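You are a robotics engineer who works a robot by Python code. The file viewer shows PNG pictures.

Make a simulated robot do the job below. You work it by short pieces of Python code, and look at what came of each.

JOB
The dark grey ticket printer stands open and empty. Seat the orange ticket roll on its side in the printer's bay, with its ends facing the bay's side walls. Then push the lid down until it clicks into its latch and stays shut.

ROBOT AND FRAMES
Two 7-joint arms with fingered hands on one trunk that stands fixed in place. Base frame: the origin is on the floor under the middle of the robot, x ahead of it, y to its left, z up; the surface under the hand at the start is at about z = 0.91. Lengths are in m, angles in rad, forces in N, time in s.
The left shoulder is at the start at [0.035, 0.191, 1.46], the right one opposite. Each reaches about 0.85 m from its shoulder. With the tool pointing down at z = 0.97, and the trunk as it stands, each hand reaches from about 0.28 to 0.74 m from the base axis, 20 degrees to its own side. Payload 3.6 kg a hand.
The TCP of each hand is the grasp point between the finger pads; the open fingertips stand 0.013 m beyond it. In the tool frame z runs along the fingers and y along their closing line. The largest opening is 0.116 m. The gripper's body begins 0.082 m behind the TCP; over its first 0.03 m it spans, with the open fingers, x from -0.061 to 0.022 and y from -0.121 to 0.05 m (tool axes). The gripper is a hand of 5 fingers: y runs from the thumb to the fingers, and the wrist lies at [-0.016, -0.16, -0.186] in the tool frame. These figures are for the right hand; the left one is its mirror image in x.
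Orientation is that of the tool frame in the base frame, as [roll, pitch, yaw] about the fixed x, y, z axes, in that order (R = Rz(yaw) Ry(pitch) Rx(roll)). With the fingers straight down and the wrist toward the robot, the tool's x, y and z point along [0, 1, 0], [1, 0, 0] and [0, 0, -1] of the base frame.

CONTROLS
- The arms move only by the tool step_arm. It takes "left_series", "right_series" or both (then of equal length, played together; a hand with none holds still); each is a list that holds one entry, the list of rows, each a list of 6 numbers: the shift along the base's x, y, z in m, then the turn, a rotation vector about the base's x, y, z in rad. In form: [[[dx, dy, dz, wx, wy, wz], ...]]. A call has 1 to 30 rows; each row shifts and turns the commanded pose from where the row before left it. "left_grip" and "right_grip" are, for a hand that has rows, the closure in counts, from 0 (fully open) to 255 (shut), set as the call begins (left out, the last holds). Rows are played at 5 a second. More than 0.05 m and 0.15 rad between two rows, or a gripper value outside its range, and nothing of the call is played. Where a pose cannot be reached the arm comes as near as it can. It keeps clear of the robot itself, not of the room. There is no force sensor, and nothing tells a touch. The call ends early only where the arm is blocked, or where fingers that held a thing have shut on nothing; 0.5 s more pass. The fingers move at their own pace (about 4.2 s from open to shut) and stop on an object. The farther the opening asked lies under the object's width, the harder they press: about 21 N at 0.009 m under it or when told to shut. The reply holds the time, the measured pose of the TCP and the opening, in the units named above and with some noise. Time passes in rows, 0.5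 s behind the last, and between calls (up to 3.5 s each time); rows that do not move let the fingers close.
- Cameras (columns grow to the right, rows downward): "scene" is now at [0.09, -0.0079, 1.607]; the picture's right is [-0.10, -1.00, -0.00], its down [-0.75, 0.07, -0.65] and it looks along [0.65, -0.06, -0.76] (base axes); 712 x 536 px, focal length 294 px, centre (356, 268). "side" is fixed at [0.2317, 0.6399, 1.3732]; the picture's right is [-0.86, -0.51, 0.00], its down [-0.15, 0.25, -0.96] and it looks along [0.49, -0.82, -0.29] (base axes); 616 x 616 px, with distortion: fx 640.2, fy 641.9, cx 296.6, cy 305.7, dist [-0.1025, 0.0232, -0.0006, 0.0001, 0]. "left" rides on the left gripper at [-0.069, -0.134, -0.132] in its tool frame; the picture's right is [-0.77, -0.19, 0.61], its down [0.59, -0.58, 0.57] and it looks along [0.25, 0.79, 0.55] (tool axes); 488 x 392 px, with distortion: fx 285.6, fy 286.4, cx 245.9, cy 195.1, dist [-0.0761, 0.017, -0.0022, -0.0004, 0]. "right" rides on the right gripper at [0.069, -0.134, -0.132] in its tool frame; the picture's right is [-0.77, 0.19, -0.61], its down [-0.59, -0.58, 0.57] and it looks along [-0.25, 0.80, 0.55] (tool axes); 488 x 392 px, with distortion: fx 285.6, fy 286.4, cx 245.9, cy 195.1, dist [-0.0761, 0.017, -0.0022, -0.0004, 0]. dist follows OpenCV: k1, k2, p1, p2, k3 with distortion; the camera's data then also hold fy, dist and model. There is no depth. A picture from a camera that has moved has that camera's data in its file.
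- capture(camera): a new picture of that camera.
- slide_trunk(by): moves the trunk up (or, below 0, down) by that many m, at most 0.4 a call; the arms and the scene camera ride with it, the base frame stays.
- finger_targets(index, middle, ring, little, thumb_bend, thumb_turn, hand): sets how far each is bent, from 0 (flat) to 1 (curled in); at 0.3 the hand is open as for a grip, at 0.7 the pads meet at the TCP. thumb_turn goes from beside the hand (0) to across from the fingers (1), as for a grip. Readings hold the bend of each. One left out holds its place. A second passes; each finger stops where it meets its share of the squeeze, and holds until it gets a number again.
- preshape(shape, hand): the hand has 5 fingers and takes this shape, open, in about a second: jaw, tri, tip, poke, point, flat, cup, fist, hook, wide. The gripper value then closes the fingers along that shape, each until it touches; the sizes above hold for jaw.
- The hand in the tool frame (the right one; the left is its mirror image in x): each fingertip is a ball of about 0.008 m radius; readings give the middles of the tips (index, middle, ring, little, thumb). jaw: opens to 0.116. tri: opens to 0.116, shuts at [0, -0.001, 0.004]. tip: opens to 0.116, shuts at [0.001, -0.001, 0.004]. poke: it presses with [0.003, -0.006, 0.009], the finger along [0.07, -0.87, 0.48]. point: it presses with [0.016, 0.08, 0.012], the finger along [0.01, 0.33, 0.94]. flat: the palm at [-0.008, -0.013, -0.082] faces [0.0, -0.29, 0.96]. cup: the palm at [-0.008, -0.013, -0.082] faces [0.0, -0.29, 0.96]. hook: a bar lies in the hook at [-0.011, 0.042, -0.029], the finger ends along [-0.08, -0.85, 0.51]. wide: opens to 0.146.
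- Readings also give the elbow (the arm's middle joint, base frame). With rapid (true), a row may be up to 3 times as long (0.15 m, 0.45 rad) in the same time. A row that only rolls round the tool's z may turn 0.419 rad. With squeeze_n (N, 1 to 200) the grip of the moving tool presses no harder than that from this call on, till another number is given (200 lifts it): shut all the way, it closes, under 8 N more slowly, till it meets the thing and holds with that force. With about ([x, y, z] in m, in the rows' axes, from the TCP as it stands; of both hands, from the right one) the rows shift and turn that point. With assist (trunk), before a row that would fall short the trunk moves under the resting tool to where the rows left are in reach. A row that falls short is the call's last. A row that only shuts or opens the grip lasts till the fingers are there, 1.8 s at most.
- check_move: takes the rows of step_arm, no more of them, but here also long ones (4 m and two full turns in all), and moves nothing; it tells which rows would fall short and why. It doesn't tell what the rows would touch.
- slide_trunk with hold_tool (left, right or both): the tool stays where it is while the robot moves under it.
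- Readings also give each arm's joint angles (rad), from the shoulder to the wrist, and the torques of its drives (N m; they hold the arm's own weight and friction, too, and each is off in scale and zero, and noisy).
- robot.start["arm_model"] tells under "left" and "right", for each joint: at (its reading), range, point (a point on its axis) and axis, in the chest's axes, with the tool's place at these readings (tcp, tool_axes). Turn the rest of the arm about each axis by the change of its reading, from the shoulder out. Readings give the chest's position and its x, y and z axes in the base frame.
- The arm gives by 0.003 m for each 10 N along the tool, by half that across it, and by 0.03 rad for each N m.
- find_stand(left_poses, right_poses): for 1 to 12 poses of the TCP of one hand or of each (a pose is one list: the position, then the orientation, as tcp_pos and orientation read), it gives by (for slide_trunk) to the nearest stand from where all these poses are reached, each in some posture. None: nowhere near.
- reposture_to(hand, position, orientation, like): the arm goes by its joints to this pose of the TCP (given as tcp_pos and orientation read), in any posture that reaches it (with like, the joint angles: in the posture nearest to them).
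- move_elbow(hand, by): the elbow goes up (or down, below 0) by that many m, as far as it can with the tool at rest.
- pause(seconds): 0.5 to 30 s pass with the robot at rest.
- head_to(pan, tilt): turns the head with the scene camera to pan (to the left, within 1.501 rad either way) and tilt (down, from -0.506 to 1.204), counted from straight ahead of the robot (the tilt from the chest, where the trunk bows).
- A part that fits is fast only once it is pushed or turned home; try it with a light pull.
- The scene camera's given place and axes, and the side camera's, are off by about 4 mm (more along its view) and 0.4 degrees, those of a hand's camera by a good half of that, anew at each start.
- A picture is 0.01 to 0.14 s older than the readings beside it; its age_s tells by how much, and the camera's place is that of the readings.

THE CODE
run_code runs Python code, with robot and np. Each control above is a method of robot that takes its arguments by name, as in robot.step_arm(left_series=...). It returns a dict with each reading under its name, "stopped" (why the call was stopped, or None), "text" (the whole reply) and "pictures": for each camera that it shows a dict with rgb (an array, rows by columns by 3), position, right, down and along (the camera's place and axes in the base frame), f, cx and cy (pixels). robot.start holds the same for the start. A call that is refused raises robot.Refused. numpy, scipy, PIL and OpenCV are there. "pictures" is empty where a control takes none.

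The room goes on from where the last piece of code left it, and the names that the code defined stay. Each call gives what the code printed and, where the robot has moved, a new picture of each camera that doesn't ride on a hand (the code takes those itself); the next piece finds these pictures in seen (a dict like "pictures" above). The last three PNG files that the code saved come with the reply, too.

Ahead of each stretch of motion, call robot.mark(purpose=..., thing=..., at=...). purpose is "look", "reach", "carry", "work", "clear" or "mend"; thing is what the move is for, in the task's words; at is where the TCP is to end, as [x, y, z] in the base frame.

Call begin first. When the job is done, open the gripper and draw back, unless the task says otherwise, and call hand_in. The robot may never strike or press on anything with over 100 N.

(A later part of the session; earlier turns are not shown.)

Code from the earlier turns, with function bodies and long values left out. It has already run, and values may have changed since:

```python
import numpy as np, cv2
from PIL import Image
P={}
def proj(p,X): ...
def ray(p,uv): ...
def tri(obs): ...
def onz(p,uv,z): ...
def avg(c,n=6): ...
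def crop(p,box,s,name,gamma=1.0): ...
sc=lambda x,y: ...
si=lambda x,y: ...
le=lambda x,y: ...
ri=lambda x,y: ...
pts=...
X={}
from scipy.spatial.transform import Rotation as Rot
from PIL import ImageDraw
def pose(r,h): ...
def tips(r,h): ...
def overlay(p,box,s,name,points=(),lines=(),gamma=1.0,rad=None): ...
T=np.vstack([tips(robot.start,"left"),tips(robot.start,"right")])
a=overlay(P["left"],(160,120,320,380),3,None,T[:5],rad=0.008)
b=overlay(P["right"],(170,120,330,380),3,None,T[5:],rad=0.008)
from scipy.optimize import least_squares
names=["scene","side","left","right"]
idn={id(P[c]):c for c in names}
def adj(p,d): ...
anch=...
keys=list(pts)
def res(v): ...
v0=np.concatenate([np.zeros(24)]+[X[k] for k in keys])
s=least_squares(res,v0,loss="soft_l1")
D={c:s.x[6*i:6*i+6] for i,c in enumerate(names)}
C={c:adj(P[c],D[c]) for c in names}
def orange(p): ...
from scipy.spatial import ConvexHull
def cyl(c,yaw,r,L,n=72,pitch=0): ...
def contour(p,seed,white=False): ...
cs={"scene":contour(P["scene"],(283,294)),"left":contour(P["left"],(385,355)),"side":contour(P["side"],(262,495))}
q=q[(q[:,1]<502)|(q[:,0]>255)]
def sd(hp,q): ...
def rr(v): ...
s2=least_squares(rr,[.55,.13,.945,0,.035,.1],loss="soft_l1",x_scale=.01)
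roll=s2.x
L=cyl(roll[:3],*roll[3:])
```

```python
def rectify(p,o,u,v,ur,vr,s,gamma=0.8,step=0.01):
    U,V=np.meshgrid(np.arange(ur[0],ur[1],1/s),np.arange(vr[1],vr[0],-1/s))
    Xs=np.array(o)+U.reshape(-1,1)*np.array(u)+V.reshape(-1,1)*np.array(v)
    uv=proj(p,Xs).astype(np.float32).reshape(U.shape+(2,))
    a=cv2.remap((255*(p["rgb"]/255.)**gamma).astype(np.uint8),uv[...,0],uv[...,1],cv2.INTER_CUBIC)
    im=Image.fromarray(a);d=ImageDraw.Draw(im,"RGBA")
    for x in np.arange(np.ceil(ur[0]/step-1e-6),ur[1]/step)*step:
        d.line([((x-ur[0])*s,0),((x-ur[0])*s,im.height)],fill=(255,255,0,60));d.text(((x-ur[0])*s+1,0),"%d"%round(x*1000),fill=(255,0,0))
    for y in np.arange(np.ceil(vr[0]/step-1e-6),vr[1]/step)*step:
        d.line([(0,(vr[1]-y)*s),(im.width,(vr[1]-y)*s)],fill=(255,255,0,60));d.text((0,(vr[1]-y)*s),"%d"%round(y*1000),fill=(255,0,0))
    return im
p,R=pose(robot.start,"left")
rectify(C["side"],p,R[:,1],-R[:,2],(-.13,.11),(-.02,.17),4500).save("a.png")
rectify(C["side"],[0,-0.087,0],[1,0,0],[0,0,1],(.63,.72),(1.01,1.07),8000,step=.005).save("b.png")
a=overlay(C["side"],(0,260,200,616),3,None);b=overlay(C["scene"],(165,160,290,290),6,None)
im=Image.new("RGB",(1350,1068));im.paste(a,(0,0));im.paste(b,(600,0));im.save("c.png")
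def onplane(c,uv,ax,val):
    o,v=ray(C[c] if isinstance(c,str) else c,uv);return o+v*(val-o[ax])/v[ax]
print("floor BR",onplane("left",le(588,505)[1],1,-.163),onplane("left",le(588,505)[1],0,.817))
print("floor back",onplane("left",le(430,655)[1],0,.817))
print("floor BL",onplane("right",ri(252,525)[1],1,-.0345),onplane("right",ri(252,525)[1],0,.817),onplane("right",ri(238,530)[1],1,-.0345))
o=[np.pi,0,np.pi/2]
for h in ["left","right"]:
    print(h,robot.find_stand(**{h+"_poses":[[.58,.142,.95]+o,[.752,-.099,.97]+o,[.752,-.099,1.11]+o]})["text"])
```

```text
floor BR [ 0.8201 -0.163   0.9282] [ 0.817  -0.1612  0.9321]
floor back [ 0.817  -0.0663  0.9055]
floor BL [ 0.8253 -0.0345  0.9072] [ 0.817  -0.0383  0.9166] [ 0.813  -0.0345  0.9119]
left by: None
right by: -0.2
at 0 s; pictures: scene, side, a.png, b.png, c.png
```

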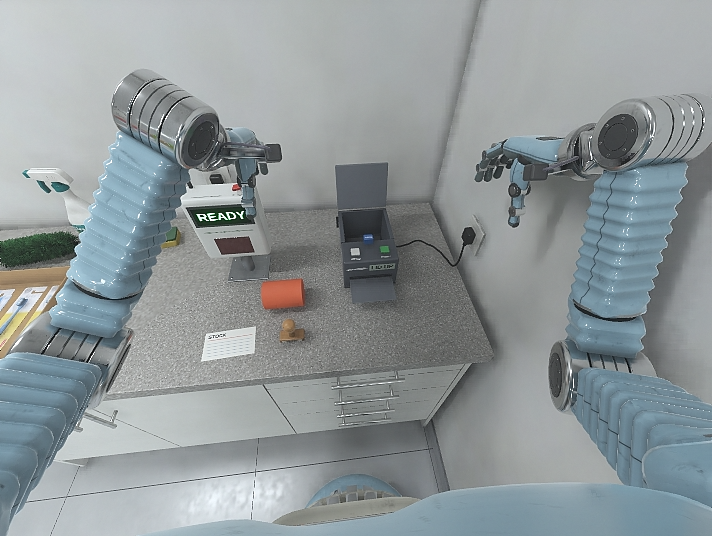

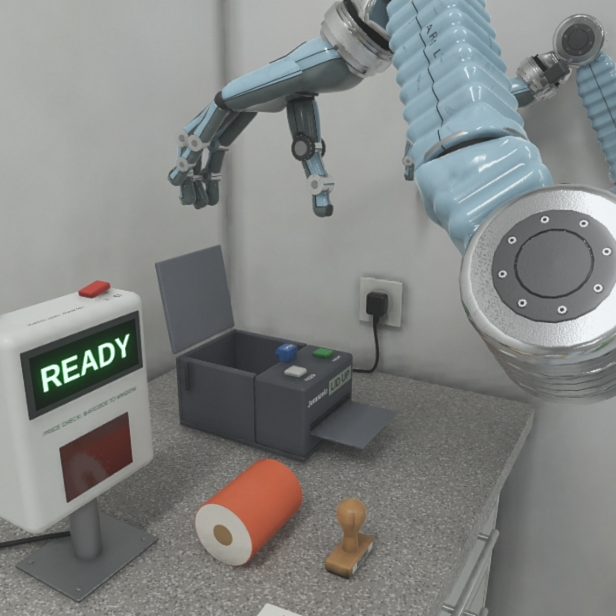

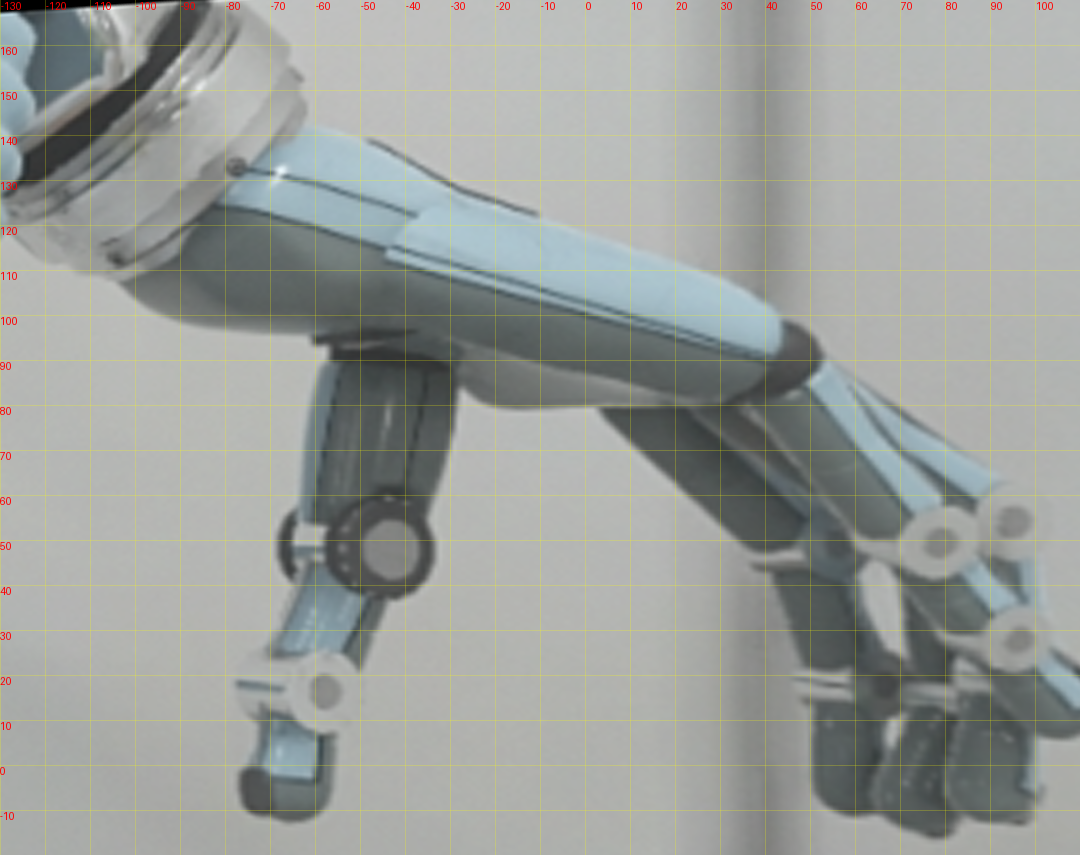

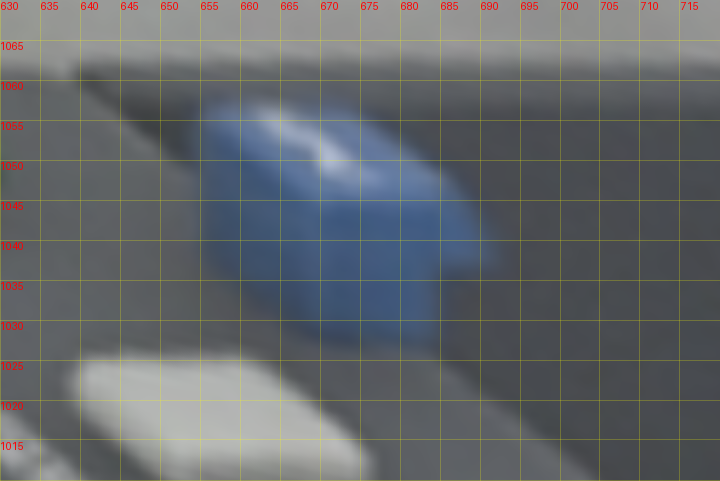

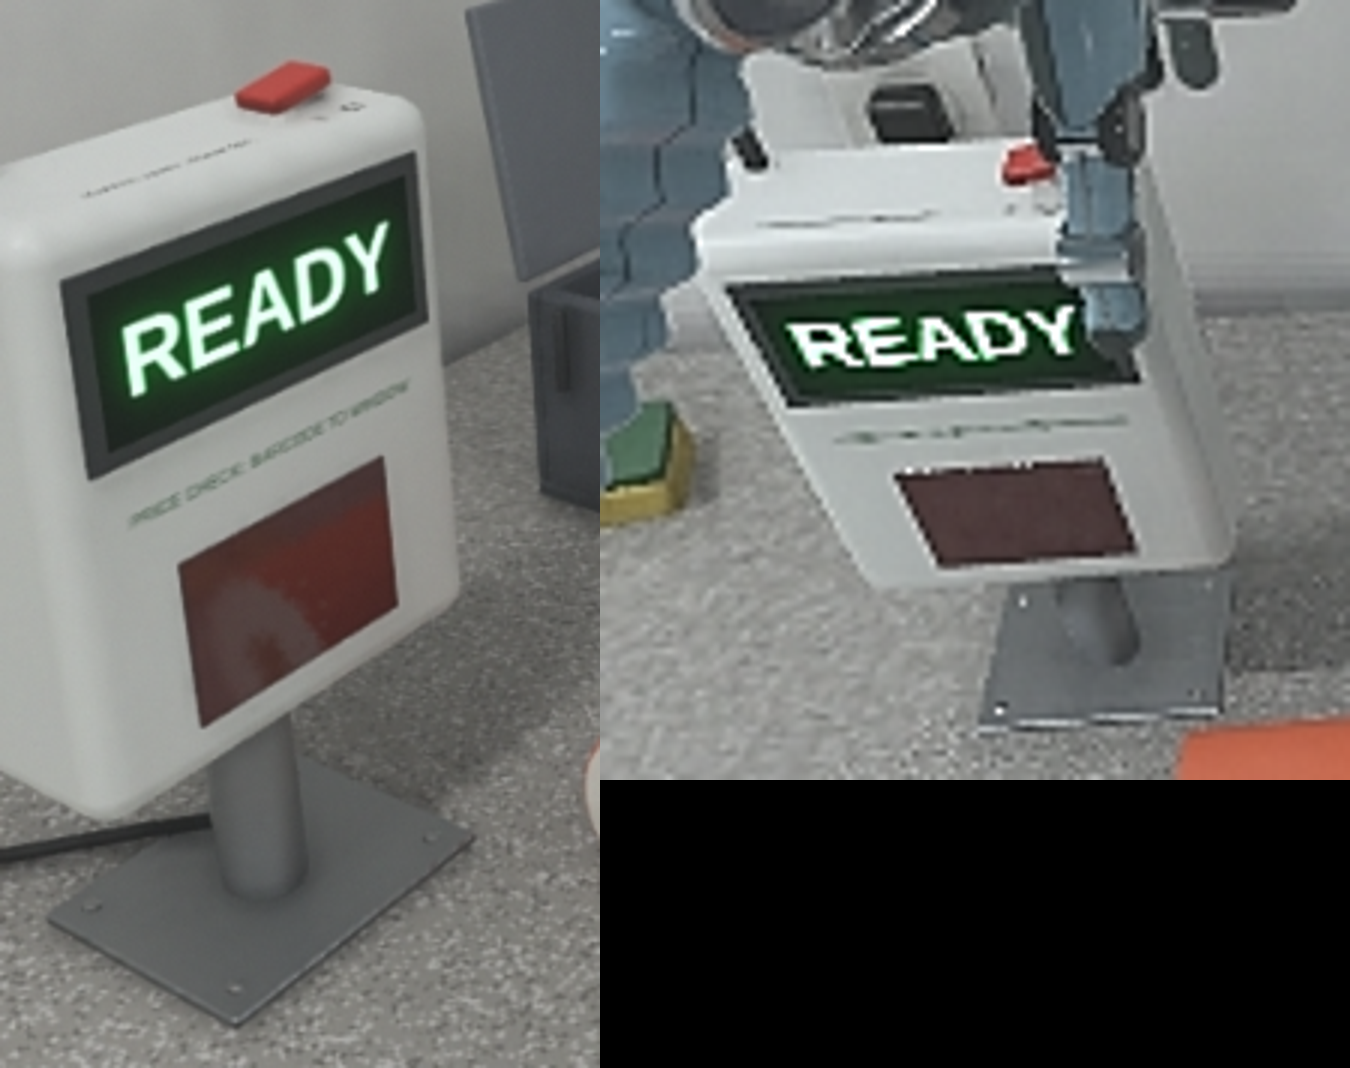

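```python
s3=lambda x,y:(C["side"],(x/3-.5,260+y/3-.5))
s6=lambda x,y:(C["scene"],(165+(x-600)/6-.5,160+y/6-.5))
for k,o in {"scrTL":[s3(60,280),s6(724,286)],"scrBL":[s3(88,481),s6(788,408)],"scrBR":[s3(428,322),s6(1140,382)],"winBR":[s3(399,605),s6(1138,553)],"winBL":[s3(202,729),s6(938,568)],
 "baseFR":[s3(475,838),s6(1224,711)],"baseFL":[s3(237,1024),s6(980,727)],"bodyBR":[s3(458,600),s6(1226,563)],"sw":[s3(284,84),s6(1028,162)]}.items():
    print(k,tri(o))
zt=0.913
print("back wall",onz(C["scene"],(300,210),zt),onz(C["scene"],(429,203),zt),"front edge",onz(C["scene"],(493,357),zt),onz(C["scene"],(120,395),zt))
print("plug",tri([(C["scene"],(468,235)),(C["side"],(377,303))]))
def enh(p,box,s):
    a=p["rgb"].astype(float)[box[1]:box[3],box[0]:box[2]]
    a=cv2.GaussianBlur(a,(0,0),0.7)
    a=np.clip((a-25)/(85-25),0,1)*255
    return cv2.resize(a.astype(np.uint8),None,fx=s,fy=s,interpolation=cv2.INTER_CUBIC)
Image.fromarray(enh(P["left"],(370,110,488,230),7)).save("a.png")
Image.fromarray(enh(P["right"],(10,100,145,205),7)).save("b.png")
Image.fromarray(enh(P["scene"],(335,205,400,250),14)).save("c.png")
```

```text
scrTL (array([0.6806, 0.331 , 1.1782]), [array([0.5, 0.8]), array([-0.1, -0.3])])
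scrBL (array([0.6801, 0.3316, 1.1162]), [array([0.4, 0.6]), array([-0.1, -0.2])])
scrBR (array([0.6807, 0.1888, 1.1163]), [array([-0.1, -0.1]), array([0. , 0.1])])
winBR (array([0.6797, 0.2151, 1.0173]), [array([0.1, 0.2]), array([ 0., -0.])])
winBL (array([0.6795, 0.3048, 1.0171]), [array([0.1, 0.2]), array([ 0., -0.])])
baseFR (array([0.6691, 0.1987, 0.9119]), [array([-0.1, -0.1]), array([0. , 0.1])])
baseFL (array([0.6683, 0.3172, 0.9142]), [array([-0.5, -0.5]), array([0.1, 0.3])])
bodyBR (array([0.686 , 0.1797, 0.9999]), [array([-0.1, -0.1]), array([0. , 0.1])])
sw (array([0.7139, 0.2137, 1.203 ]), [array([0.2, 0.3]), array([-0. , -0.1])])
back wall [0.9845 0.1121 0.913 ] [ 0.978  -0.3756  0.913 ] front edge [ 0.3622 -0.3726  0.913 ] [0.3594 0.5005 0.913 ]
plug (array([ 0.6586, -0.3764,  1.0429]), [array([0.1, 0.4]), array([-0.3, -0.3])])
at 0 s; pictures: a.png, b.png, c.png
```

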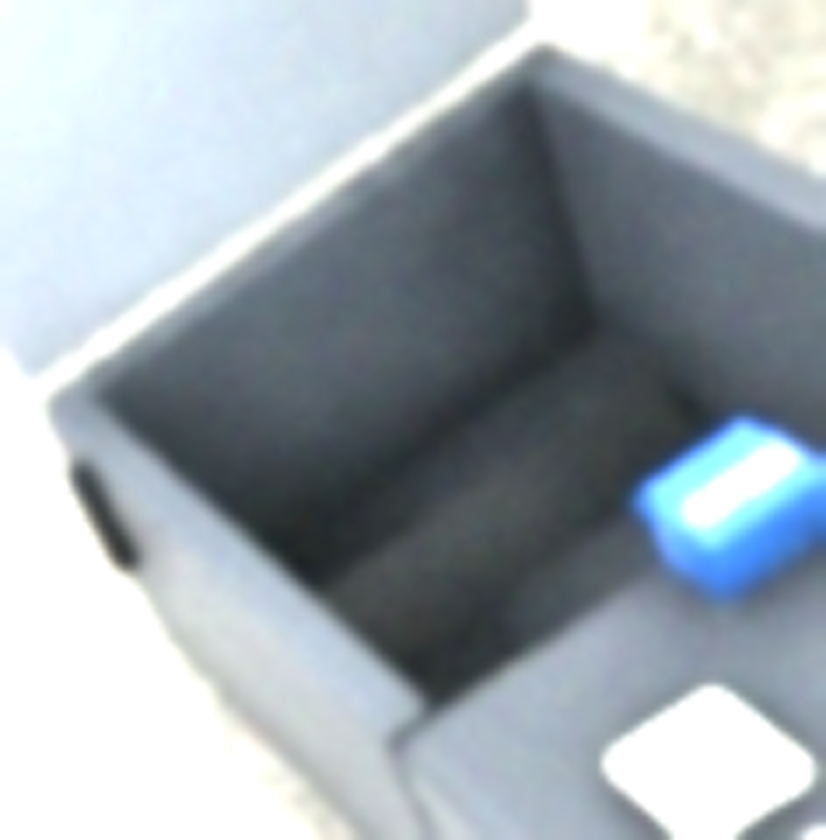

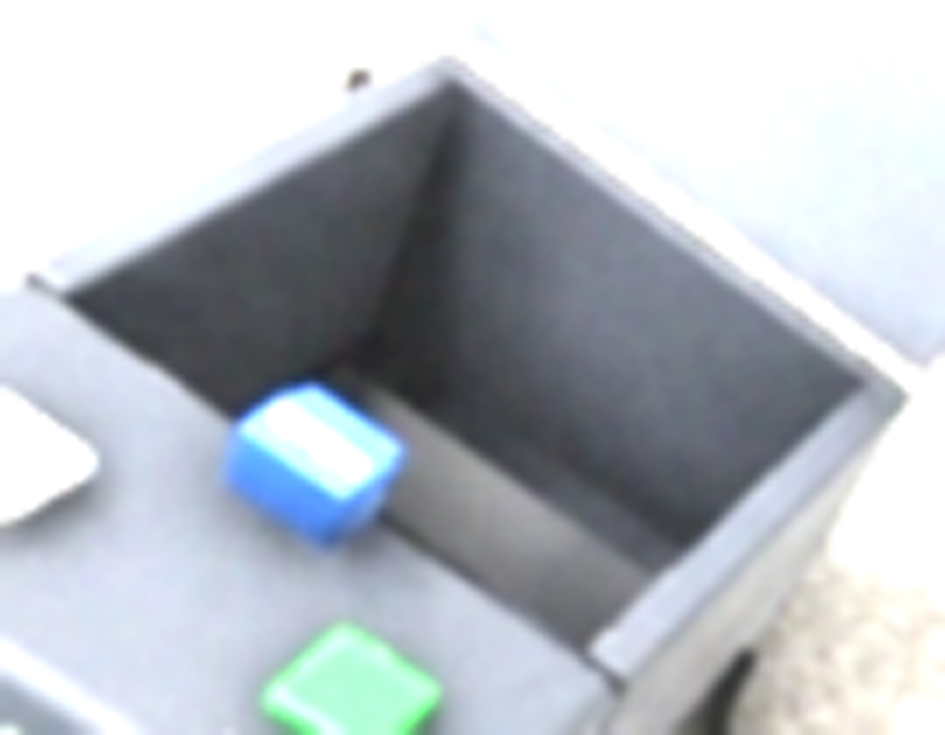

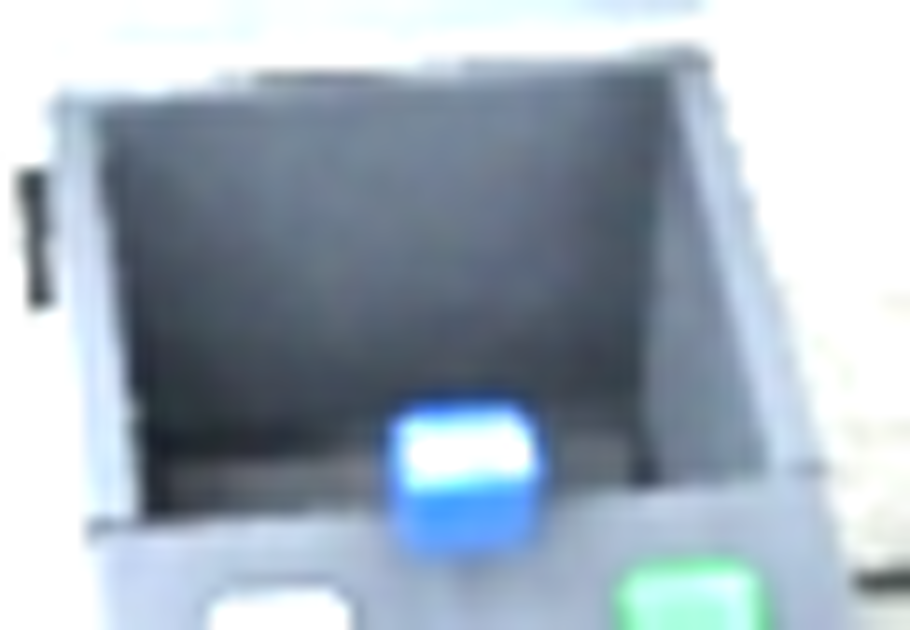

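```python
h=lambda c,u,v:(C[c],(u-.5,v-.5))
print("ramp top L",tri([h("right",58.6,152.1),h("scene",346.8,237.9)]))
print("ramp top R",tri([h("left",462.5,160.4),h("scene",380,236)]))
print("ramp low R",onplane("left",(370+675/7,110+450/7),1,-.160), onz(C["left"],(437,198.6),.92),onz(C["left"],(370+620/7,110+505/7),.92))
print("floor",onplane("left",(370+450/7,110+445/7),0,.817),onplane("right",(10+600/7,100+485/7),0,.817))
# hand joints: left hand from side camera on planes of constant tool x
p,R=pose(robot.start,"left")
def fromrect(y,mz,xt):
    Xr=p+R[:,1]*y/1000-R[:,2]*mz/1000
    o=C["side"]["position"];v=Xr-o
    ot=R.T@(o-p);vt=R.T@v
    return 1000*(ot+vt*(xt/1000-ot[0])/vt[0])
for k,a in {"thumbMCP":(-43,48,14),"thumbIP":(-58,16.5,10),"indexPIP":(56,50,-2),"indexDIP":(66,18,-2),"littlePIP":(79,49,52),"littleDIP":(96,28,51),"littleMCP":(44,90,52),"ringPIP":(95,54,35),"indexMCP":(15,85,-8)}.items():
    print(k,fromrect(*a))
a=overlay(C["scene"],(465,115,600,235),8,"a.png")
a=overlay(C["side"],(155,20,360,230),5,"b.png")
```

```text
ramp top L (array([ 0.785 , -0.046 ,  0.9454]), [array([ 0.2, -0.5]), array([0.1, 0.3])])
ramp top R (array([ 0.7899, -0.1559,  0.9425]), [array([-0.1,  1. ]), array([ 0.4, -0.4])])
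ramp low R [ 0.7934 -0.16    0.8954] [ 0.7687 -0.0822  0.92  ] [ 0.7721 -0.1298  0.92  ]
floor [ 0.817  -0.1147  0.9226] [ 0.817  -0.1135  0.9287]
thumbMCP [ 14.     -51.0889 -48.9205]
thumbIP [ 10.     -63.4841 -17.7742]
indexPIP [ -2.      57.5432 -49.8763]
indexDIP [ -2.      67.5824 -17.751 ]
littlePIP [ 52.      36.5345 -52.3171]
littleDIP [ 51.      52.6537 -33.3502]
littleMCP [ 52.       5.0979 -89.1428]
ringPIP [ 35.     65.321 -55.89 ]
indexMCP [ -8.      20.5307 -85.0536]
at 0 s; pictures: a.png, b.png
```

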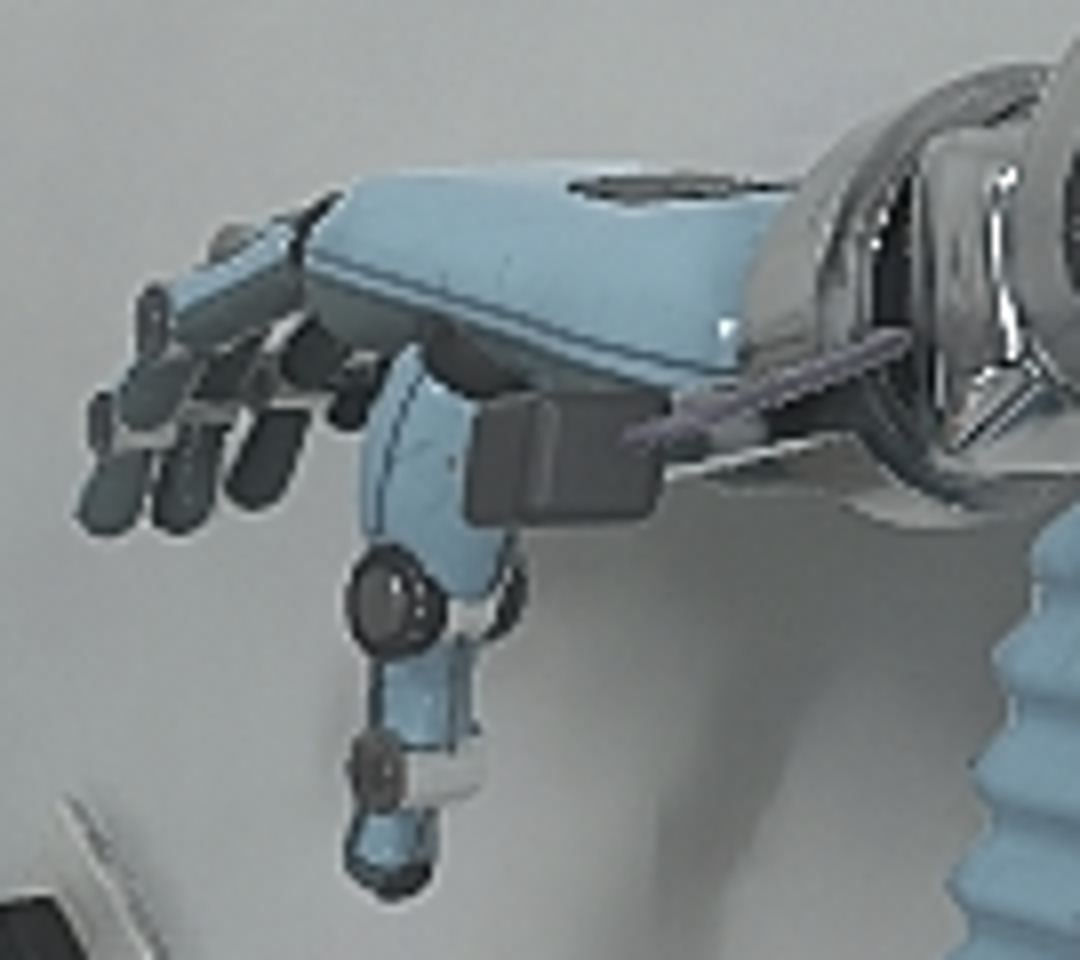

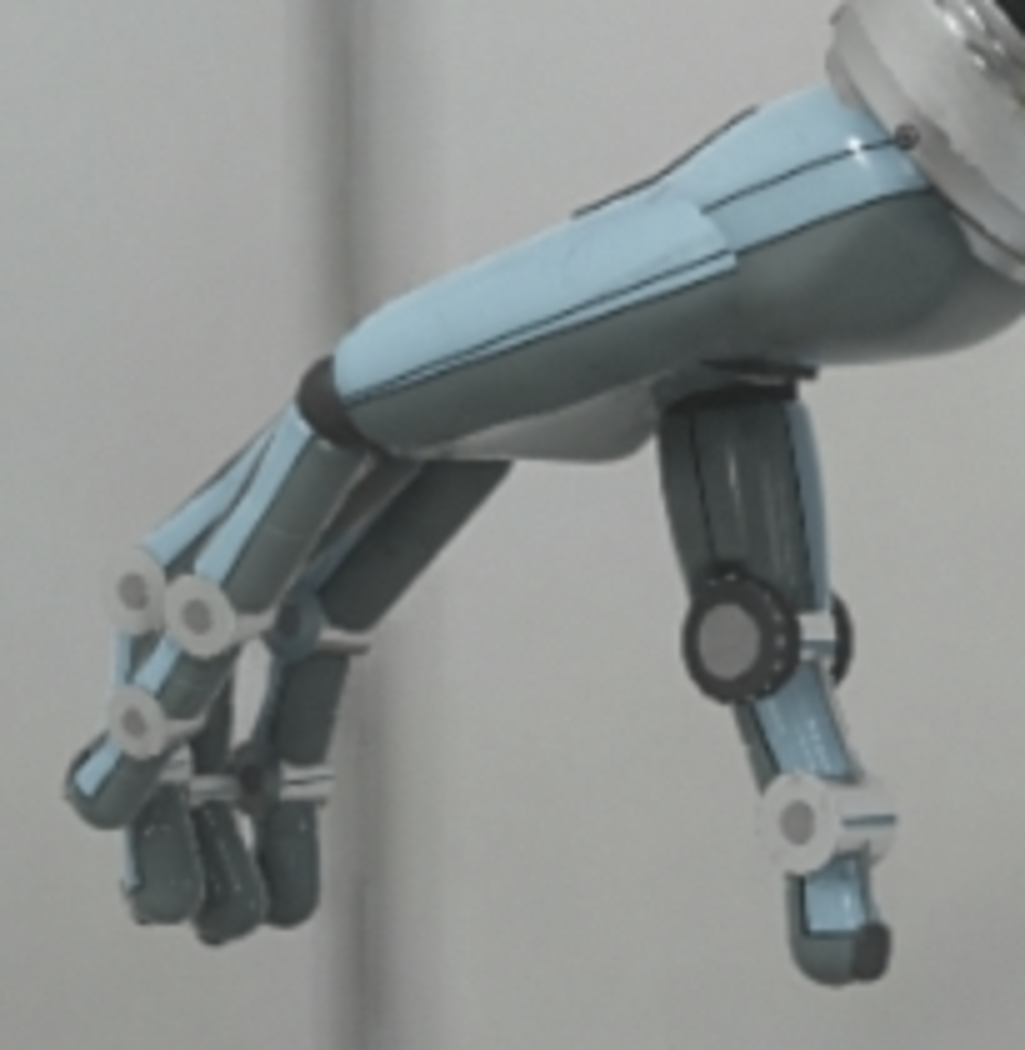

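```python
from scipy.interpolate import CubicSpline, PchipInterpolator
R0=np.array([[0,1,0],[1,0,0],[0,0,-1.]])
def ori(pitch=0,yaw=0,rollx=0): # pitch>0: fingers point forward
    return Rot.from_euler("z",yaw,degrees=True).as_matrix()@Rot.from_euler("x",rollx,degrees=True).as_matrix()@Rot.from_euler("y",-pitch,degrees=True).as_matrix()@R0
def eul(R): return list(Rot.from_matrix(R).as_euler("xyz"))
def torows(ps,Rs):
    return [[float(a) for a in np.r_[ps[i+1]-ps[i],Rot.from_matrix(Rs[i+1]@Rs[i].T).as_rotvec()]] for i in range(len(ps)-1)]
def path(start,wps,n,ease=0.25,full=False):
    ps=np.array([start[0]]+[w[0] for w in wps],float)
    rv=np.array([np.zeros(3)]+[Rot.from_matrix(w[1]@start[1].T).as_rotvec() for w in wps])
    d=np.linalg.norm(np.diff(ps,axis=0),axis=1)+0.1*np.linalg.norm(np.diff(rv,axis=0),axis=1)+1e-6
    s=np.r_[0,np.cumsum(d)]/d.sum()
    f=PchipInterpolator(s,np.hstack([ps,rv]))
    t=(np.arange(n)+.5)/n
    v=np.sin(np.pi/2*np.clip(np.minimum(t,1-t)/ease,0,1))
    u=np.r_[0,np.cumsum(v)]/v.sum()
    q=f(np.clip(u,0,1));Rs=[Rot.from_rotvec(a).as_matrix()@start[1] for a in q[:,3:]]
    return (q[:,:3],Rs) if full else torows(q[:,:3],Rs)
last=robot.start
rl=path(pose(last,"left"),[([.37,.45,1.25],ori(0,30))],14)
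rr_=path(pose(last,"right"),[([.575,.15,1.27],ori())],14)
r=robot.check_move(left_series=[rl],right_series=[rr_]);print(r)
for nm,ps in {"bay":[([.752,-.085,.96],0)],"bay+":[([.765,-.07,.96],0)],"bay++":[([.78,-.07,.96],0)],"bay+++":[([.80,-.07,.96],0)],"above":[([.76,-.07,1.11],0)],"lid20":[([.80,-.085,1.12],20),([.80,-.085,1.17],20)],"lid10":[([.80,-.085,1.13],10),([.80,-.085,1.18],10)],"lid0":[([.80,-.085,1.14],0),([.80,-.085,1.19],0)]}.items():
    print(nm,robot.find_stand(right_poses=[p+eul(ori(a)) for p,a in ps])["text"])
am=robot.start["arm_model"]
def fk(h,q):
    m=am[h];Rm=np.eye(3);t=np.zeros(3);pts=[]
    for i in range(7):
        a=np.array(m["axis"][i]);p=np.array(m["point"][i]);pts.append(Rm@p+t)
        Ri=Rot.from_rotvec(a/np.linalg.norm(a)*(q[i]-m["at"][i])).as_matrix()
        t=t+Rm@(p-Ri@p);Rm=Rm@Ri
    return Rm@np.array(m["tcp"])+t,Rm@np.array(m["tool_axes"]).T,np.array(pts)
for e in [0.035,.3,.5,.8,1.2,2.5]:
    q=np.array(am["right"]["at"]);q[3]=e;a=fk("right",q)[2];print(e,np.linalg.norm(a[5]-a[1]))
```

```text
{'stopped': None, 'text': 'every row is in reach\nleft fingertips at the last pose, as now bent (base frame): [[0.433, 0.475, 1.244], [0.423, 0.492, 1.244], [0.414, 0.508, 1.249], [0.406, 0.521, 1.269], [0.313, 0.417, 1.245]]\nright fingertips at the last pose, as now bent (base frame): [[0.641, 0.159, 1.265], [0.641, 0.14, 1.265], [0.641, 0.122, 1.27], [0.641, 0.106, 1.29], [0.508, 0.151, 1.266]]', 'every row is in reach': '', 'left fingertips at the last pose, as now bent (base frame)': [[0.433, 0.475, 1.244], [0.423, 0.492, 1.244], [0.414, 0.508, 1.249], [0.406, 0.521, 1.269], [0.313, 0.417, 1.245]], 'right fingertips at the last pose, as now bent (base frame)': [[0.641, 0.159, 1.265], [0.641, 0.14, 1.265], [0.641, 0.122, 1.27], [0.641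, 0.106, 1.29], [0.508, 0.151, 1.266]], 'pictures': {}}
bay by: -0.4
bay+ by: -0.5
bay++ by: -0.5
bay+++ by: -0.5
above by: -0.2
lid20 by: -0.3
lid10 by: None
lid0 by: None
0.035 0.6008820449282835
0.3 0.6019557912840708
0.5 0.5957838019104811
0.8 0.5754182619789023
1.2 0.5283223251701753
2.5 0.24567498381529015
at 0 s; pictures: scene, side
```

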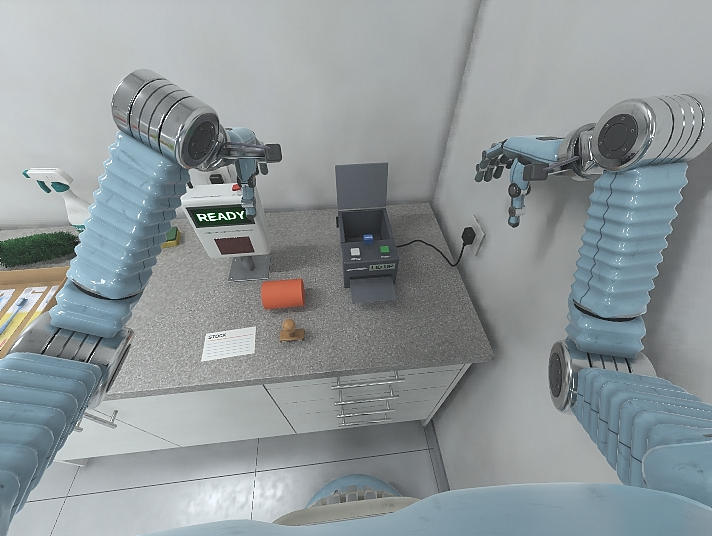

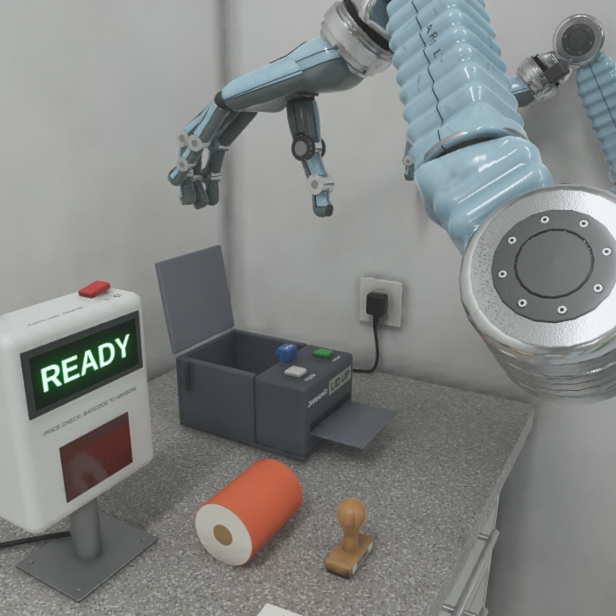

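```python
import time
t0=time.time()
for z in [0.96,1.10]:
    print(z,[(x,robot.find_stand(right_poses=[[x,-.08,z]+eul(ori())])["by"]) for x in [.68,.70,.72,.735,.75,.765,.78]])
for pit in [20,30,40]:
    R=ori(pit)
    print(pit,[(x,robot.find_stand(right_poses=[list(np.array([x,-.08,1.16])-R@[0,.066,.005])+eul(R)])["by"]) for x in [.85,.87,.89]])
print(time.time()-t0)
print(robot.check_move(left_series=[[[-.2,.32,-.04,0,0,.5],[0]*6]],right_series=[[[.1,.22,-.15,0,0,0],[.14,0,-.17,0,0,0]]])["text"])
rng=np.array(am["right"]["range"])
def ik(h,p,R,q0,chest,Rc=np.eye(3)):
    rg=np.array(am[h]["range"])
    def f(q):
        a,b,_=fk(h,q);return np.r_[Rc@a+chest-p,0.3*Rot.from_matrix(Rc@b@R.T).as_rotvec(),0.002*(q-q0)]
    s=least_squares(f,np.clip(q0,rg[:,0]+.03,rg[:,1]-.03),bounds=(rg[:,0]+.02,rg[:,1]-.02));return s.x,np.linalg.norm(s.fun[:6]),Rc@fk(h,s.x)[2][3]+chest
for dz in [-.2,-.25,-.3]:
    q=np.array(am["right"]["at"]);print(dz)
    for p,R in [([.58,.155,.95],ori()),([.75,-.08,1.10],ori()),([.75,-.08,.96],ori()),(np.array([.865,-.09,1.18])-ori(25)@[0,.066,.005],ori(25))]:
        q,e,el=ik("right",np.array(p),R,q,np.array([.002,0,1.454+dz]));print("  ",np.round(q,2),round(e,4),el)
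```

```text
0.96 [(0.68, -0.3), (0.7, -0.3), (0.72, -0.4), (0.735, -0.4), (0.75, -0.4), (0.765, -0.5), (0.78, -0.5)]
1.1 [(0.68, -0.2), (0.7, -0.2), (0.72, -0.2), (0.735, -0.2), (0.75, -0.2), (0.765, -0.2), (0.78, None)]
20 [(0.85, -0.3), (0.87, -0.3), (0.89, -0.3)]
30 [(0.85, -0.4), (0.87, -0.4), (0.89, -0.4)]
40 [(0.85, -0.4), (0.87, -0.4), (0.89, -0.4)]
2.4012317657470703
right hand would fall short: row 2 (row 2: the arm is stretched; short by 0.043 m and 0.0 rad; the last pose is in reach with the trunk moved by -0.2 m; with assist the robot looks for a place from which the rows are in reach)
left fingertips at the last pose, as now bent (base frame): [[0.431, 0.473, 1.247], [0.422, 0.49, 1.247], [0.413, 0.506, 1.252], [0.405, 0.52, 1.272], [0.31, 0.418, 1.248]]
right fingertips at the last pose, as now bent (base frame): [[0.819, -0.079, 0.958], [0.819, -0.098, 0.958], [0.819, -0.116, 0.963], [0.819, -0.132, 0.983], [0.686, -0.088, 0.959]]
-0.2
   [ 0.78 -0.28 -0.48  1.25 -0.39 -1.37  0.78] 0.0001 [ 0.2314 -0.0635  1.0506]
   [ 1.18  0.18 -0.08  0.97  0.11 -1.29  0.31] 0.0 [ 0.3377 -0.176   1.1686]
   [ 1.01  0.12 -0.13  0.85  0.05 -0.99  0.36] 0.0 [ 0.3129 -0.1734  1.1126]
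   [ 1.09  0.19 -0.1   1.07 -0.06 -0.88  0.41] 0.0 [ 0.3273 -0.1876  1.1408]
-0.25
   [ 0.86 -0.28 -0.46  1.32 -0.34 -1.49  0.74] 0.0 [ 0.2465 -0.0604  1.0176]
   [ 1.28  0.19 -0.05  0.95  0.12 -1.36  0.29] 0.0 [ 0.3462 -0.1719  1.1495]
   [ 1.05  0.13 -0.1   0.93  0.06 -1.11  0.33] 0.0 [ 0.3202 -0.1745  1.0762]
   [ 1.18  0.2  -0.08  1.06 -0.02 -0.96  0.37] 0.0 [ 0.338  -0.1851  1.1187]
-0.3
   [ 0.96 -0.27 -0.42  1.35 -0.3  -1.6   0.71] 0.0 [ 0.263  -0.0558  0.9903]
   [ 1.39  0.21 -0.02  0.88  0.13 -1.4   0.27] 0.0 [ 0.3522 -0.1667  1.1367]
   [ 1.12  0.15 -0.07  0.97  0.07 -1.22  0.31] 0.0 [ 0.3294 -0.1735  1.0466]
   [ 1.28  0.22 -0.05  1.02  0.01 -1.02  0.33] 0.0 [ 0.3471 -0.1811  1.1019]
at 0 s; pictures: scene, side
```

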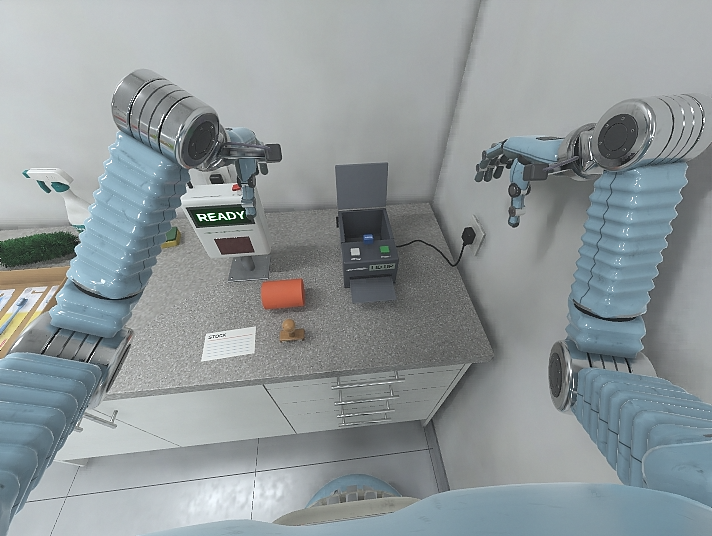

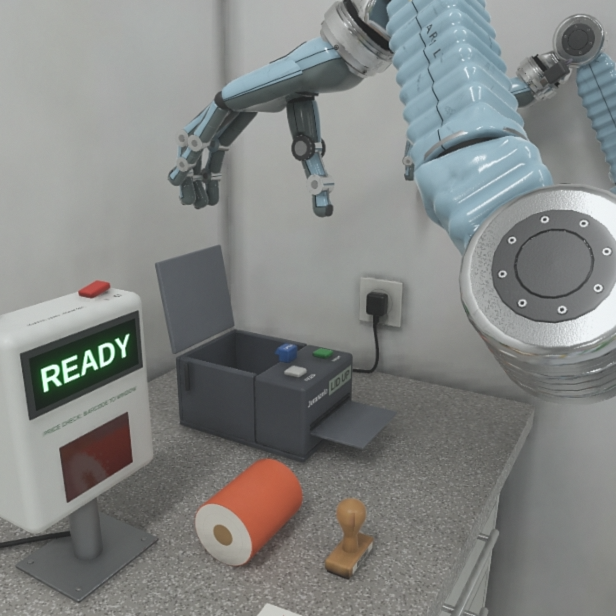

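```python
def show(r,hs=("right",)):
    print("t",r["time_s"],"stopped",r["stopped"])
    for h in hs:
        for k in ["tcp_pos","orientation","gripper_width","bend","fingertips","joint angles","joint torques","elbow"]: print(" ",h,k,r[h+"_"+k])
    print("  chest",r["chest position"],r["chest axes"][0])
def cam(c):
    return adj(robot.capture(camera=c)["pictures"][c],D[c])
robot.mark(purpose="reach",thing="orange ticket roll",at=[0.58,0.15,0.953])
rl=path(pose(last,"left"),[([.37,.45,1.26],ori(0,30))],14)
rr_=path(pose(last,"right"),[([.578,.15,1.275],ori())],14)
last=robot.step_arm(left_series=[rl],right_series=[rr_],left_grip=88,right_grip=42)
print(last["text"])
S=cam("side")
p,R=pose(last,"left")
rectify(S,p+R[:,0]*0.008,R[:,1],-R[:,2],(-.09,.10),(-.02,.13),6000).save("a.png")
print(R.T@(S["position"]-p))
```

```text
time_s: 3.3
left_tcp_pos: [0.3724, 0.4511, 1.2604]
left_orientation: [-3.142, 0.005, 2.085]
left_gripper_width: 0.0759
left_shape: jaw
left_bend: [0.44, 0.44, 0.44, 0.44, 0.43, 0.99]
left_fingertips: [[-0.0091, 0.0441, 0.0055], [0.0091, 0.0449, 0.0046], [0.0264, 0.0471, -0.0002], [0.0443, 0.0498, -0.0175], [0.0004, -0.0473, 0.0048]]
left_joint angles: [-0.058, 0.749, 0.6, 2.368, 0.571, -1.742, 0.504]
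left_joint torques: [5.42, 9.29, 4.13, 4.7, -0.79, 1.39, 0.06]
left_elbow: [0.0282, 0.4151, 1.2364]
right_tcp_pos: [0.5785, 0.1504, 1.2762]
right_orientation: [-3.14, 0.003, 1.572]
right_gripper_width: 0.0965
right_shape: jaw
right_bend: [0.37, 0.36, 0.36, 0.37, 0.37, 0.98]
right_fingertips: [[0.0094, 0.0558, 0.0058], [-0.0098, 0.0567, 0.0042], [-0.0283, 0.0572, 0.0006], [-0.0436, 0.0596, -0.018], [0.0007, -0.0573, 0.0048]]
right_joint angles: [1.257, 0.084, -0.853, 1.396, 0.286, -1.656, 1.148]
right_joint torques: [17.5, 1.85, 6.51, 3.01, -1.32, 0.77, 0.05]
right_elbow: [0.3307, -0.1246, 1.3715]
left joints allow a turn about the tool's z of: [2.094, -0.349]
right joints allow a turn about the tool's z of: [0.698, -1.571]
trunk travel left (down, up): [-0.647, 0.115]
chest position: [0.0022, 0.0004, 1.4541]
chest axes: [[1.0, 0.0, -0.0037], [0.0, 1.0, -0.0002], [0.0037, 0.0002, 1.0]]
head pan, tilt: [-0.098, 0.859]
[ 0.2339 -0.0317 -0.114 ]
at 3 s; pictures: scene, side, a.png
```

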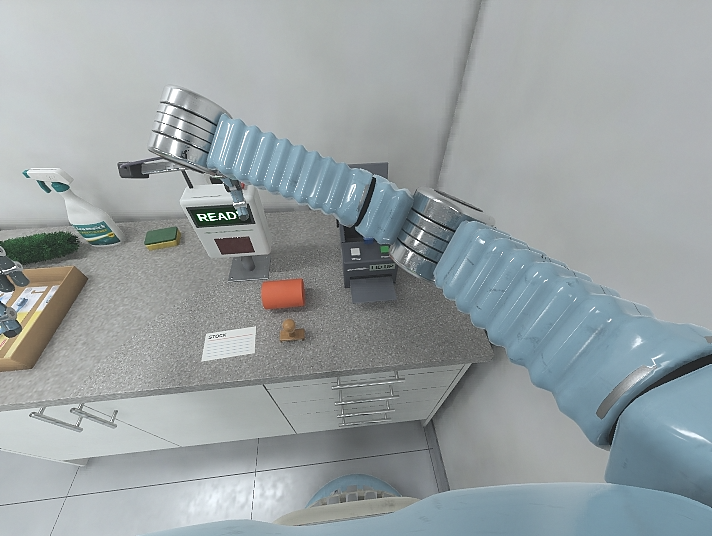

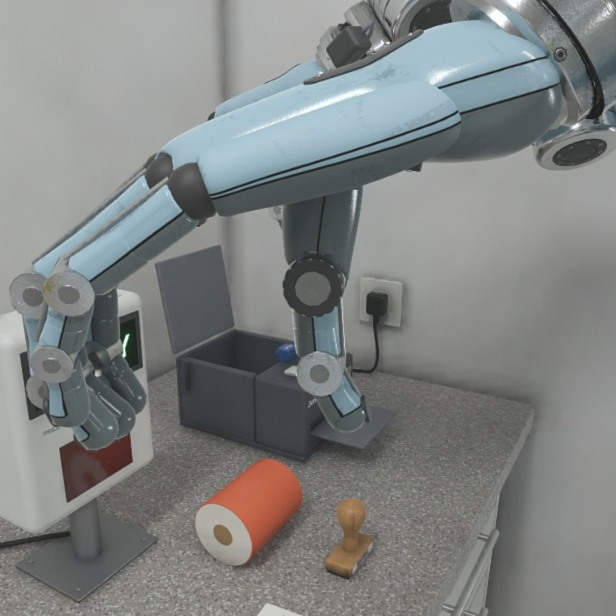

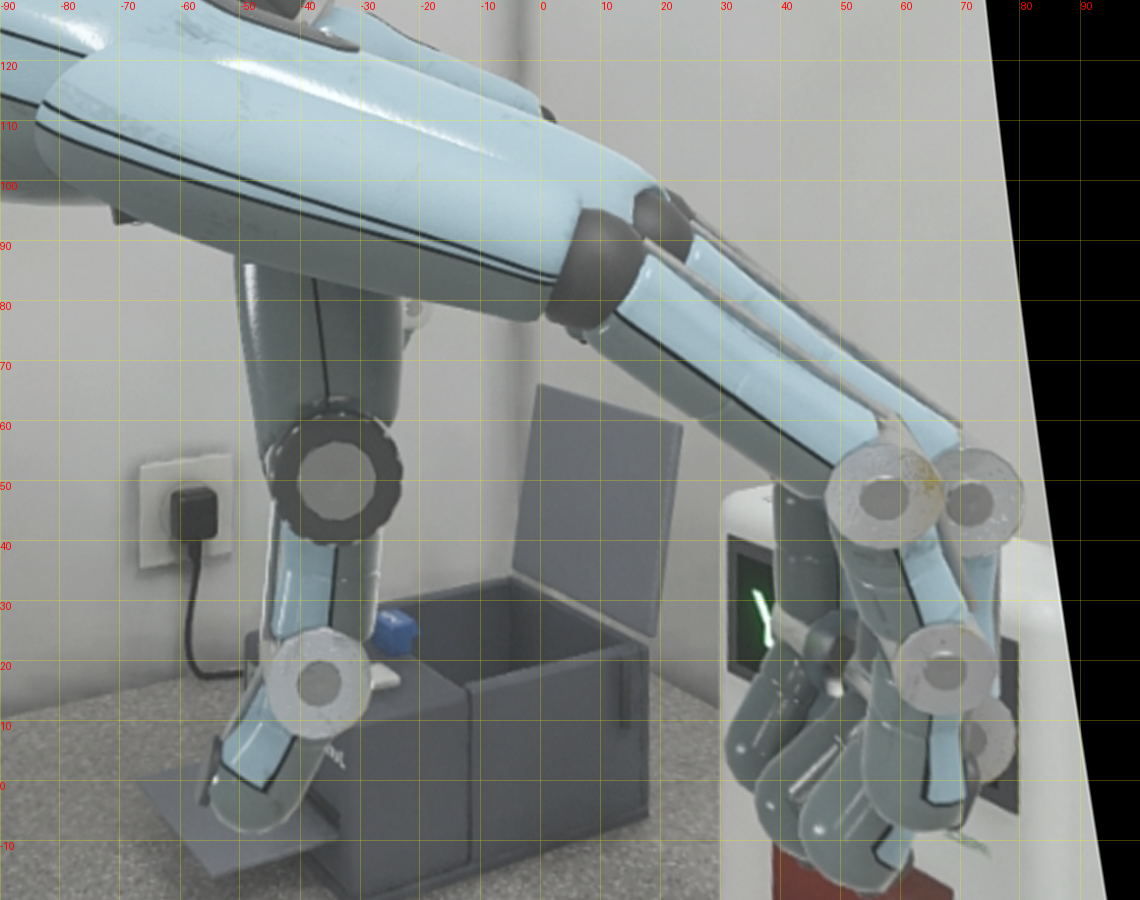

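```python
robot.mark(purpose="reach",thing="orange ticket roll",at=[0.579,0.158,0.951])
last=robot.slide_trunk(by=-0.22)
show(last,("right","left"))
Rr=cam("right");S=cam("side");Sc=cam("scene")
L=cyl(roll[:3],*roll[3:])
T=tips(last,"right")
overlay(Rr,(0,0,488,392),2.5,"a.png",T,L,rad=.008)
overlay(S,(100,150,500,600),2.5,"b.png",T,L,rad=.008)
overlay(Sc,(150,60,450,300),3,"c.png",T,L,rad=.008)
```

```text
t 6.5 stopped None
  right tcp_pos [0.5769, 0.1501, 1.055]
  right orientation [-3.14, 0.001, 1.572]
  right gripper_width 0.0965
  right bend [0.37, 0.36, 0.36, 0.37, 0.37, 0.98]
  right fingertips [[0.0094, 0.0558, 0.0058], [-0.0098, 0.0567, 0.0042], [-0.0283, 0.0572, 0.0006], [-0.0436, 0.0596, -0.018], [0.0007, -0.0573, 0.0048]]
  right joint angles [1.105, -0.119, -0.562, 1.473, -0.096, -1.749, 0.852]
  right joint torques [16.17, -0.76, 3.54, 4.82, -1.05, 1.16, 0.06]
  right elbow [0.3113, -0.0833, 1.0879]
  left tcp_pos [0.3702, 0.4514, 1.0392]
  left orientation [3.141, 0.005, 2.098]
  left gripper_width 0.0759
  left bend [0.44, 0.44, 0.44, 0.44, 0.43, 0.99]
  left fingertips [[-0.0091, 0.0441, 0.0055], [0.0091, 0.0449, 0.0046], [0.0264, 0.0471, -0.0002], [0.0443, 0.0498, -0.0175], [0.0004, -0.0473, 0.0048]]
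  left joint angles [-0.079, 0.756, 0.665, 2.417, 0.607, -1.738, 0.527]
  left joint torques [4.3, 9.1, 4.75, 4.28, -0.72, 1.22, 0.01]
  left elbow [0.0253, 0.419, 1.0186]
  chest [0.0194, 0.0001, 1.2339] [0.998, 0.0, -0.0627]
at 7 s; pictures: scene, side, a.png, b.png, c.png
```

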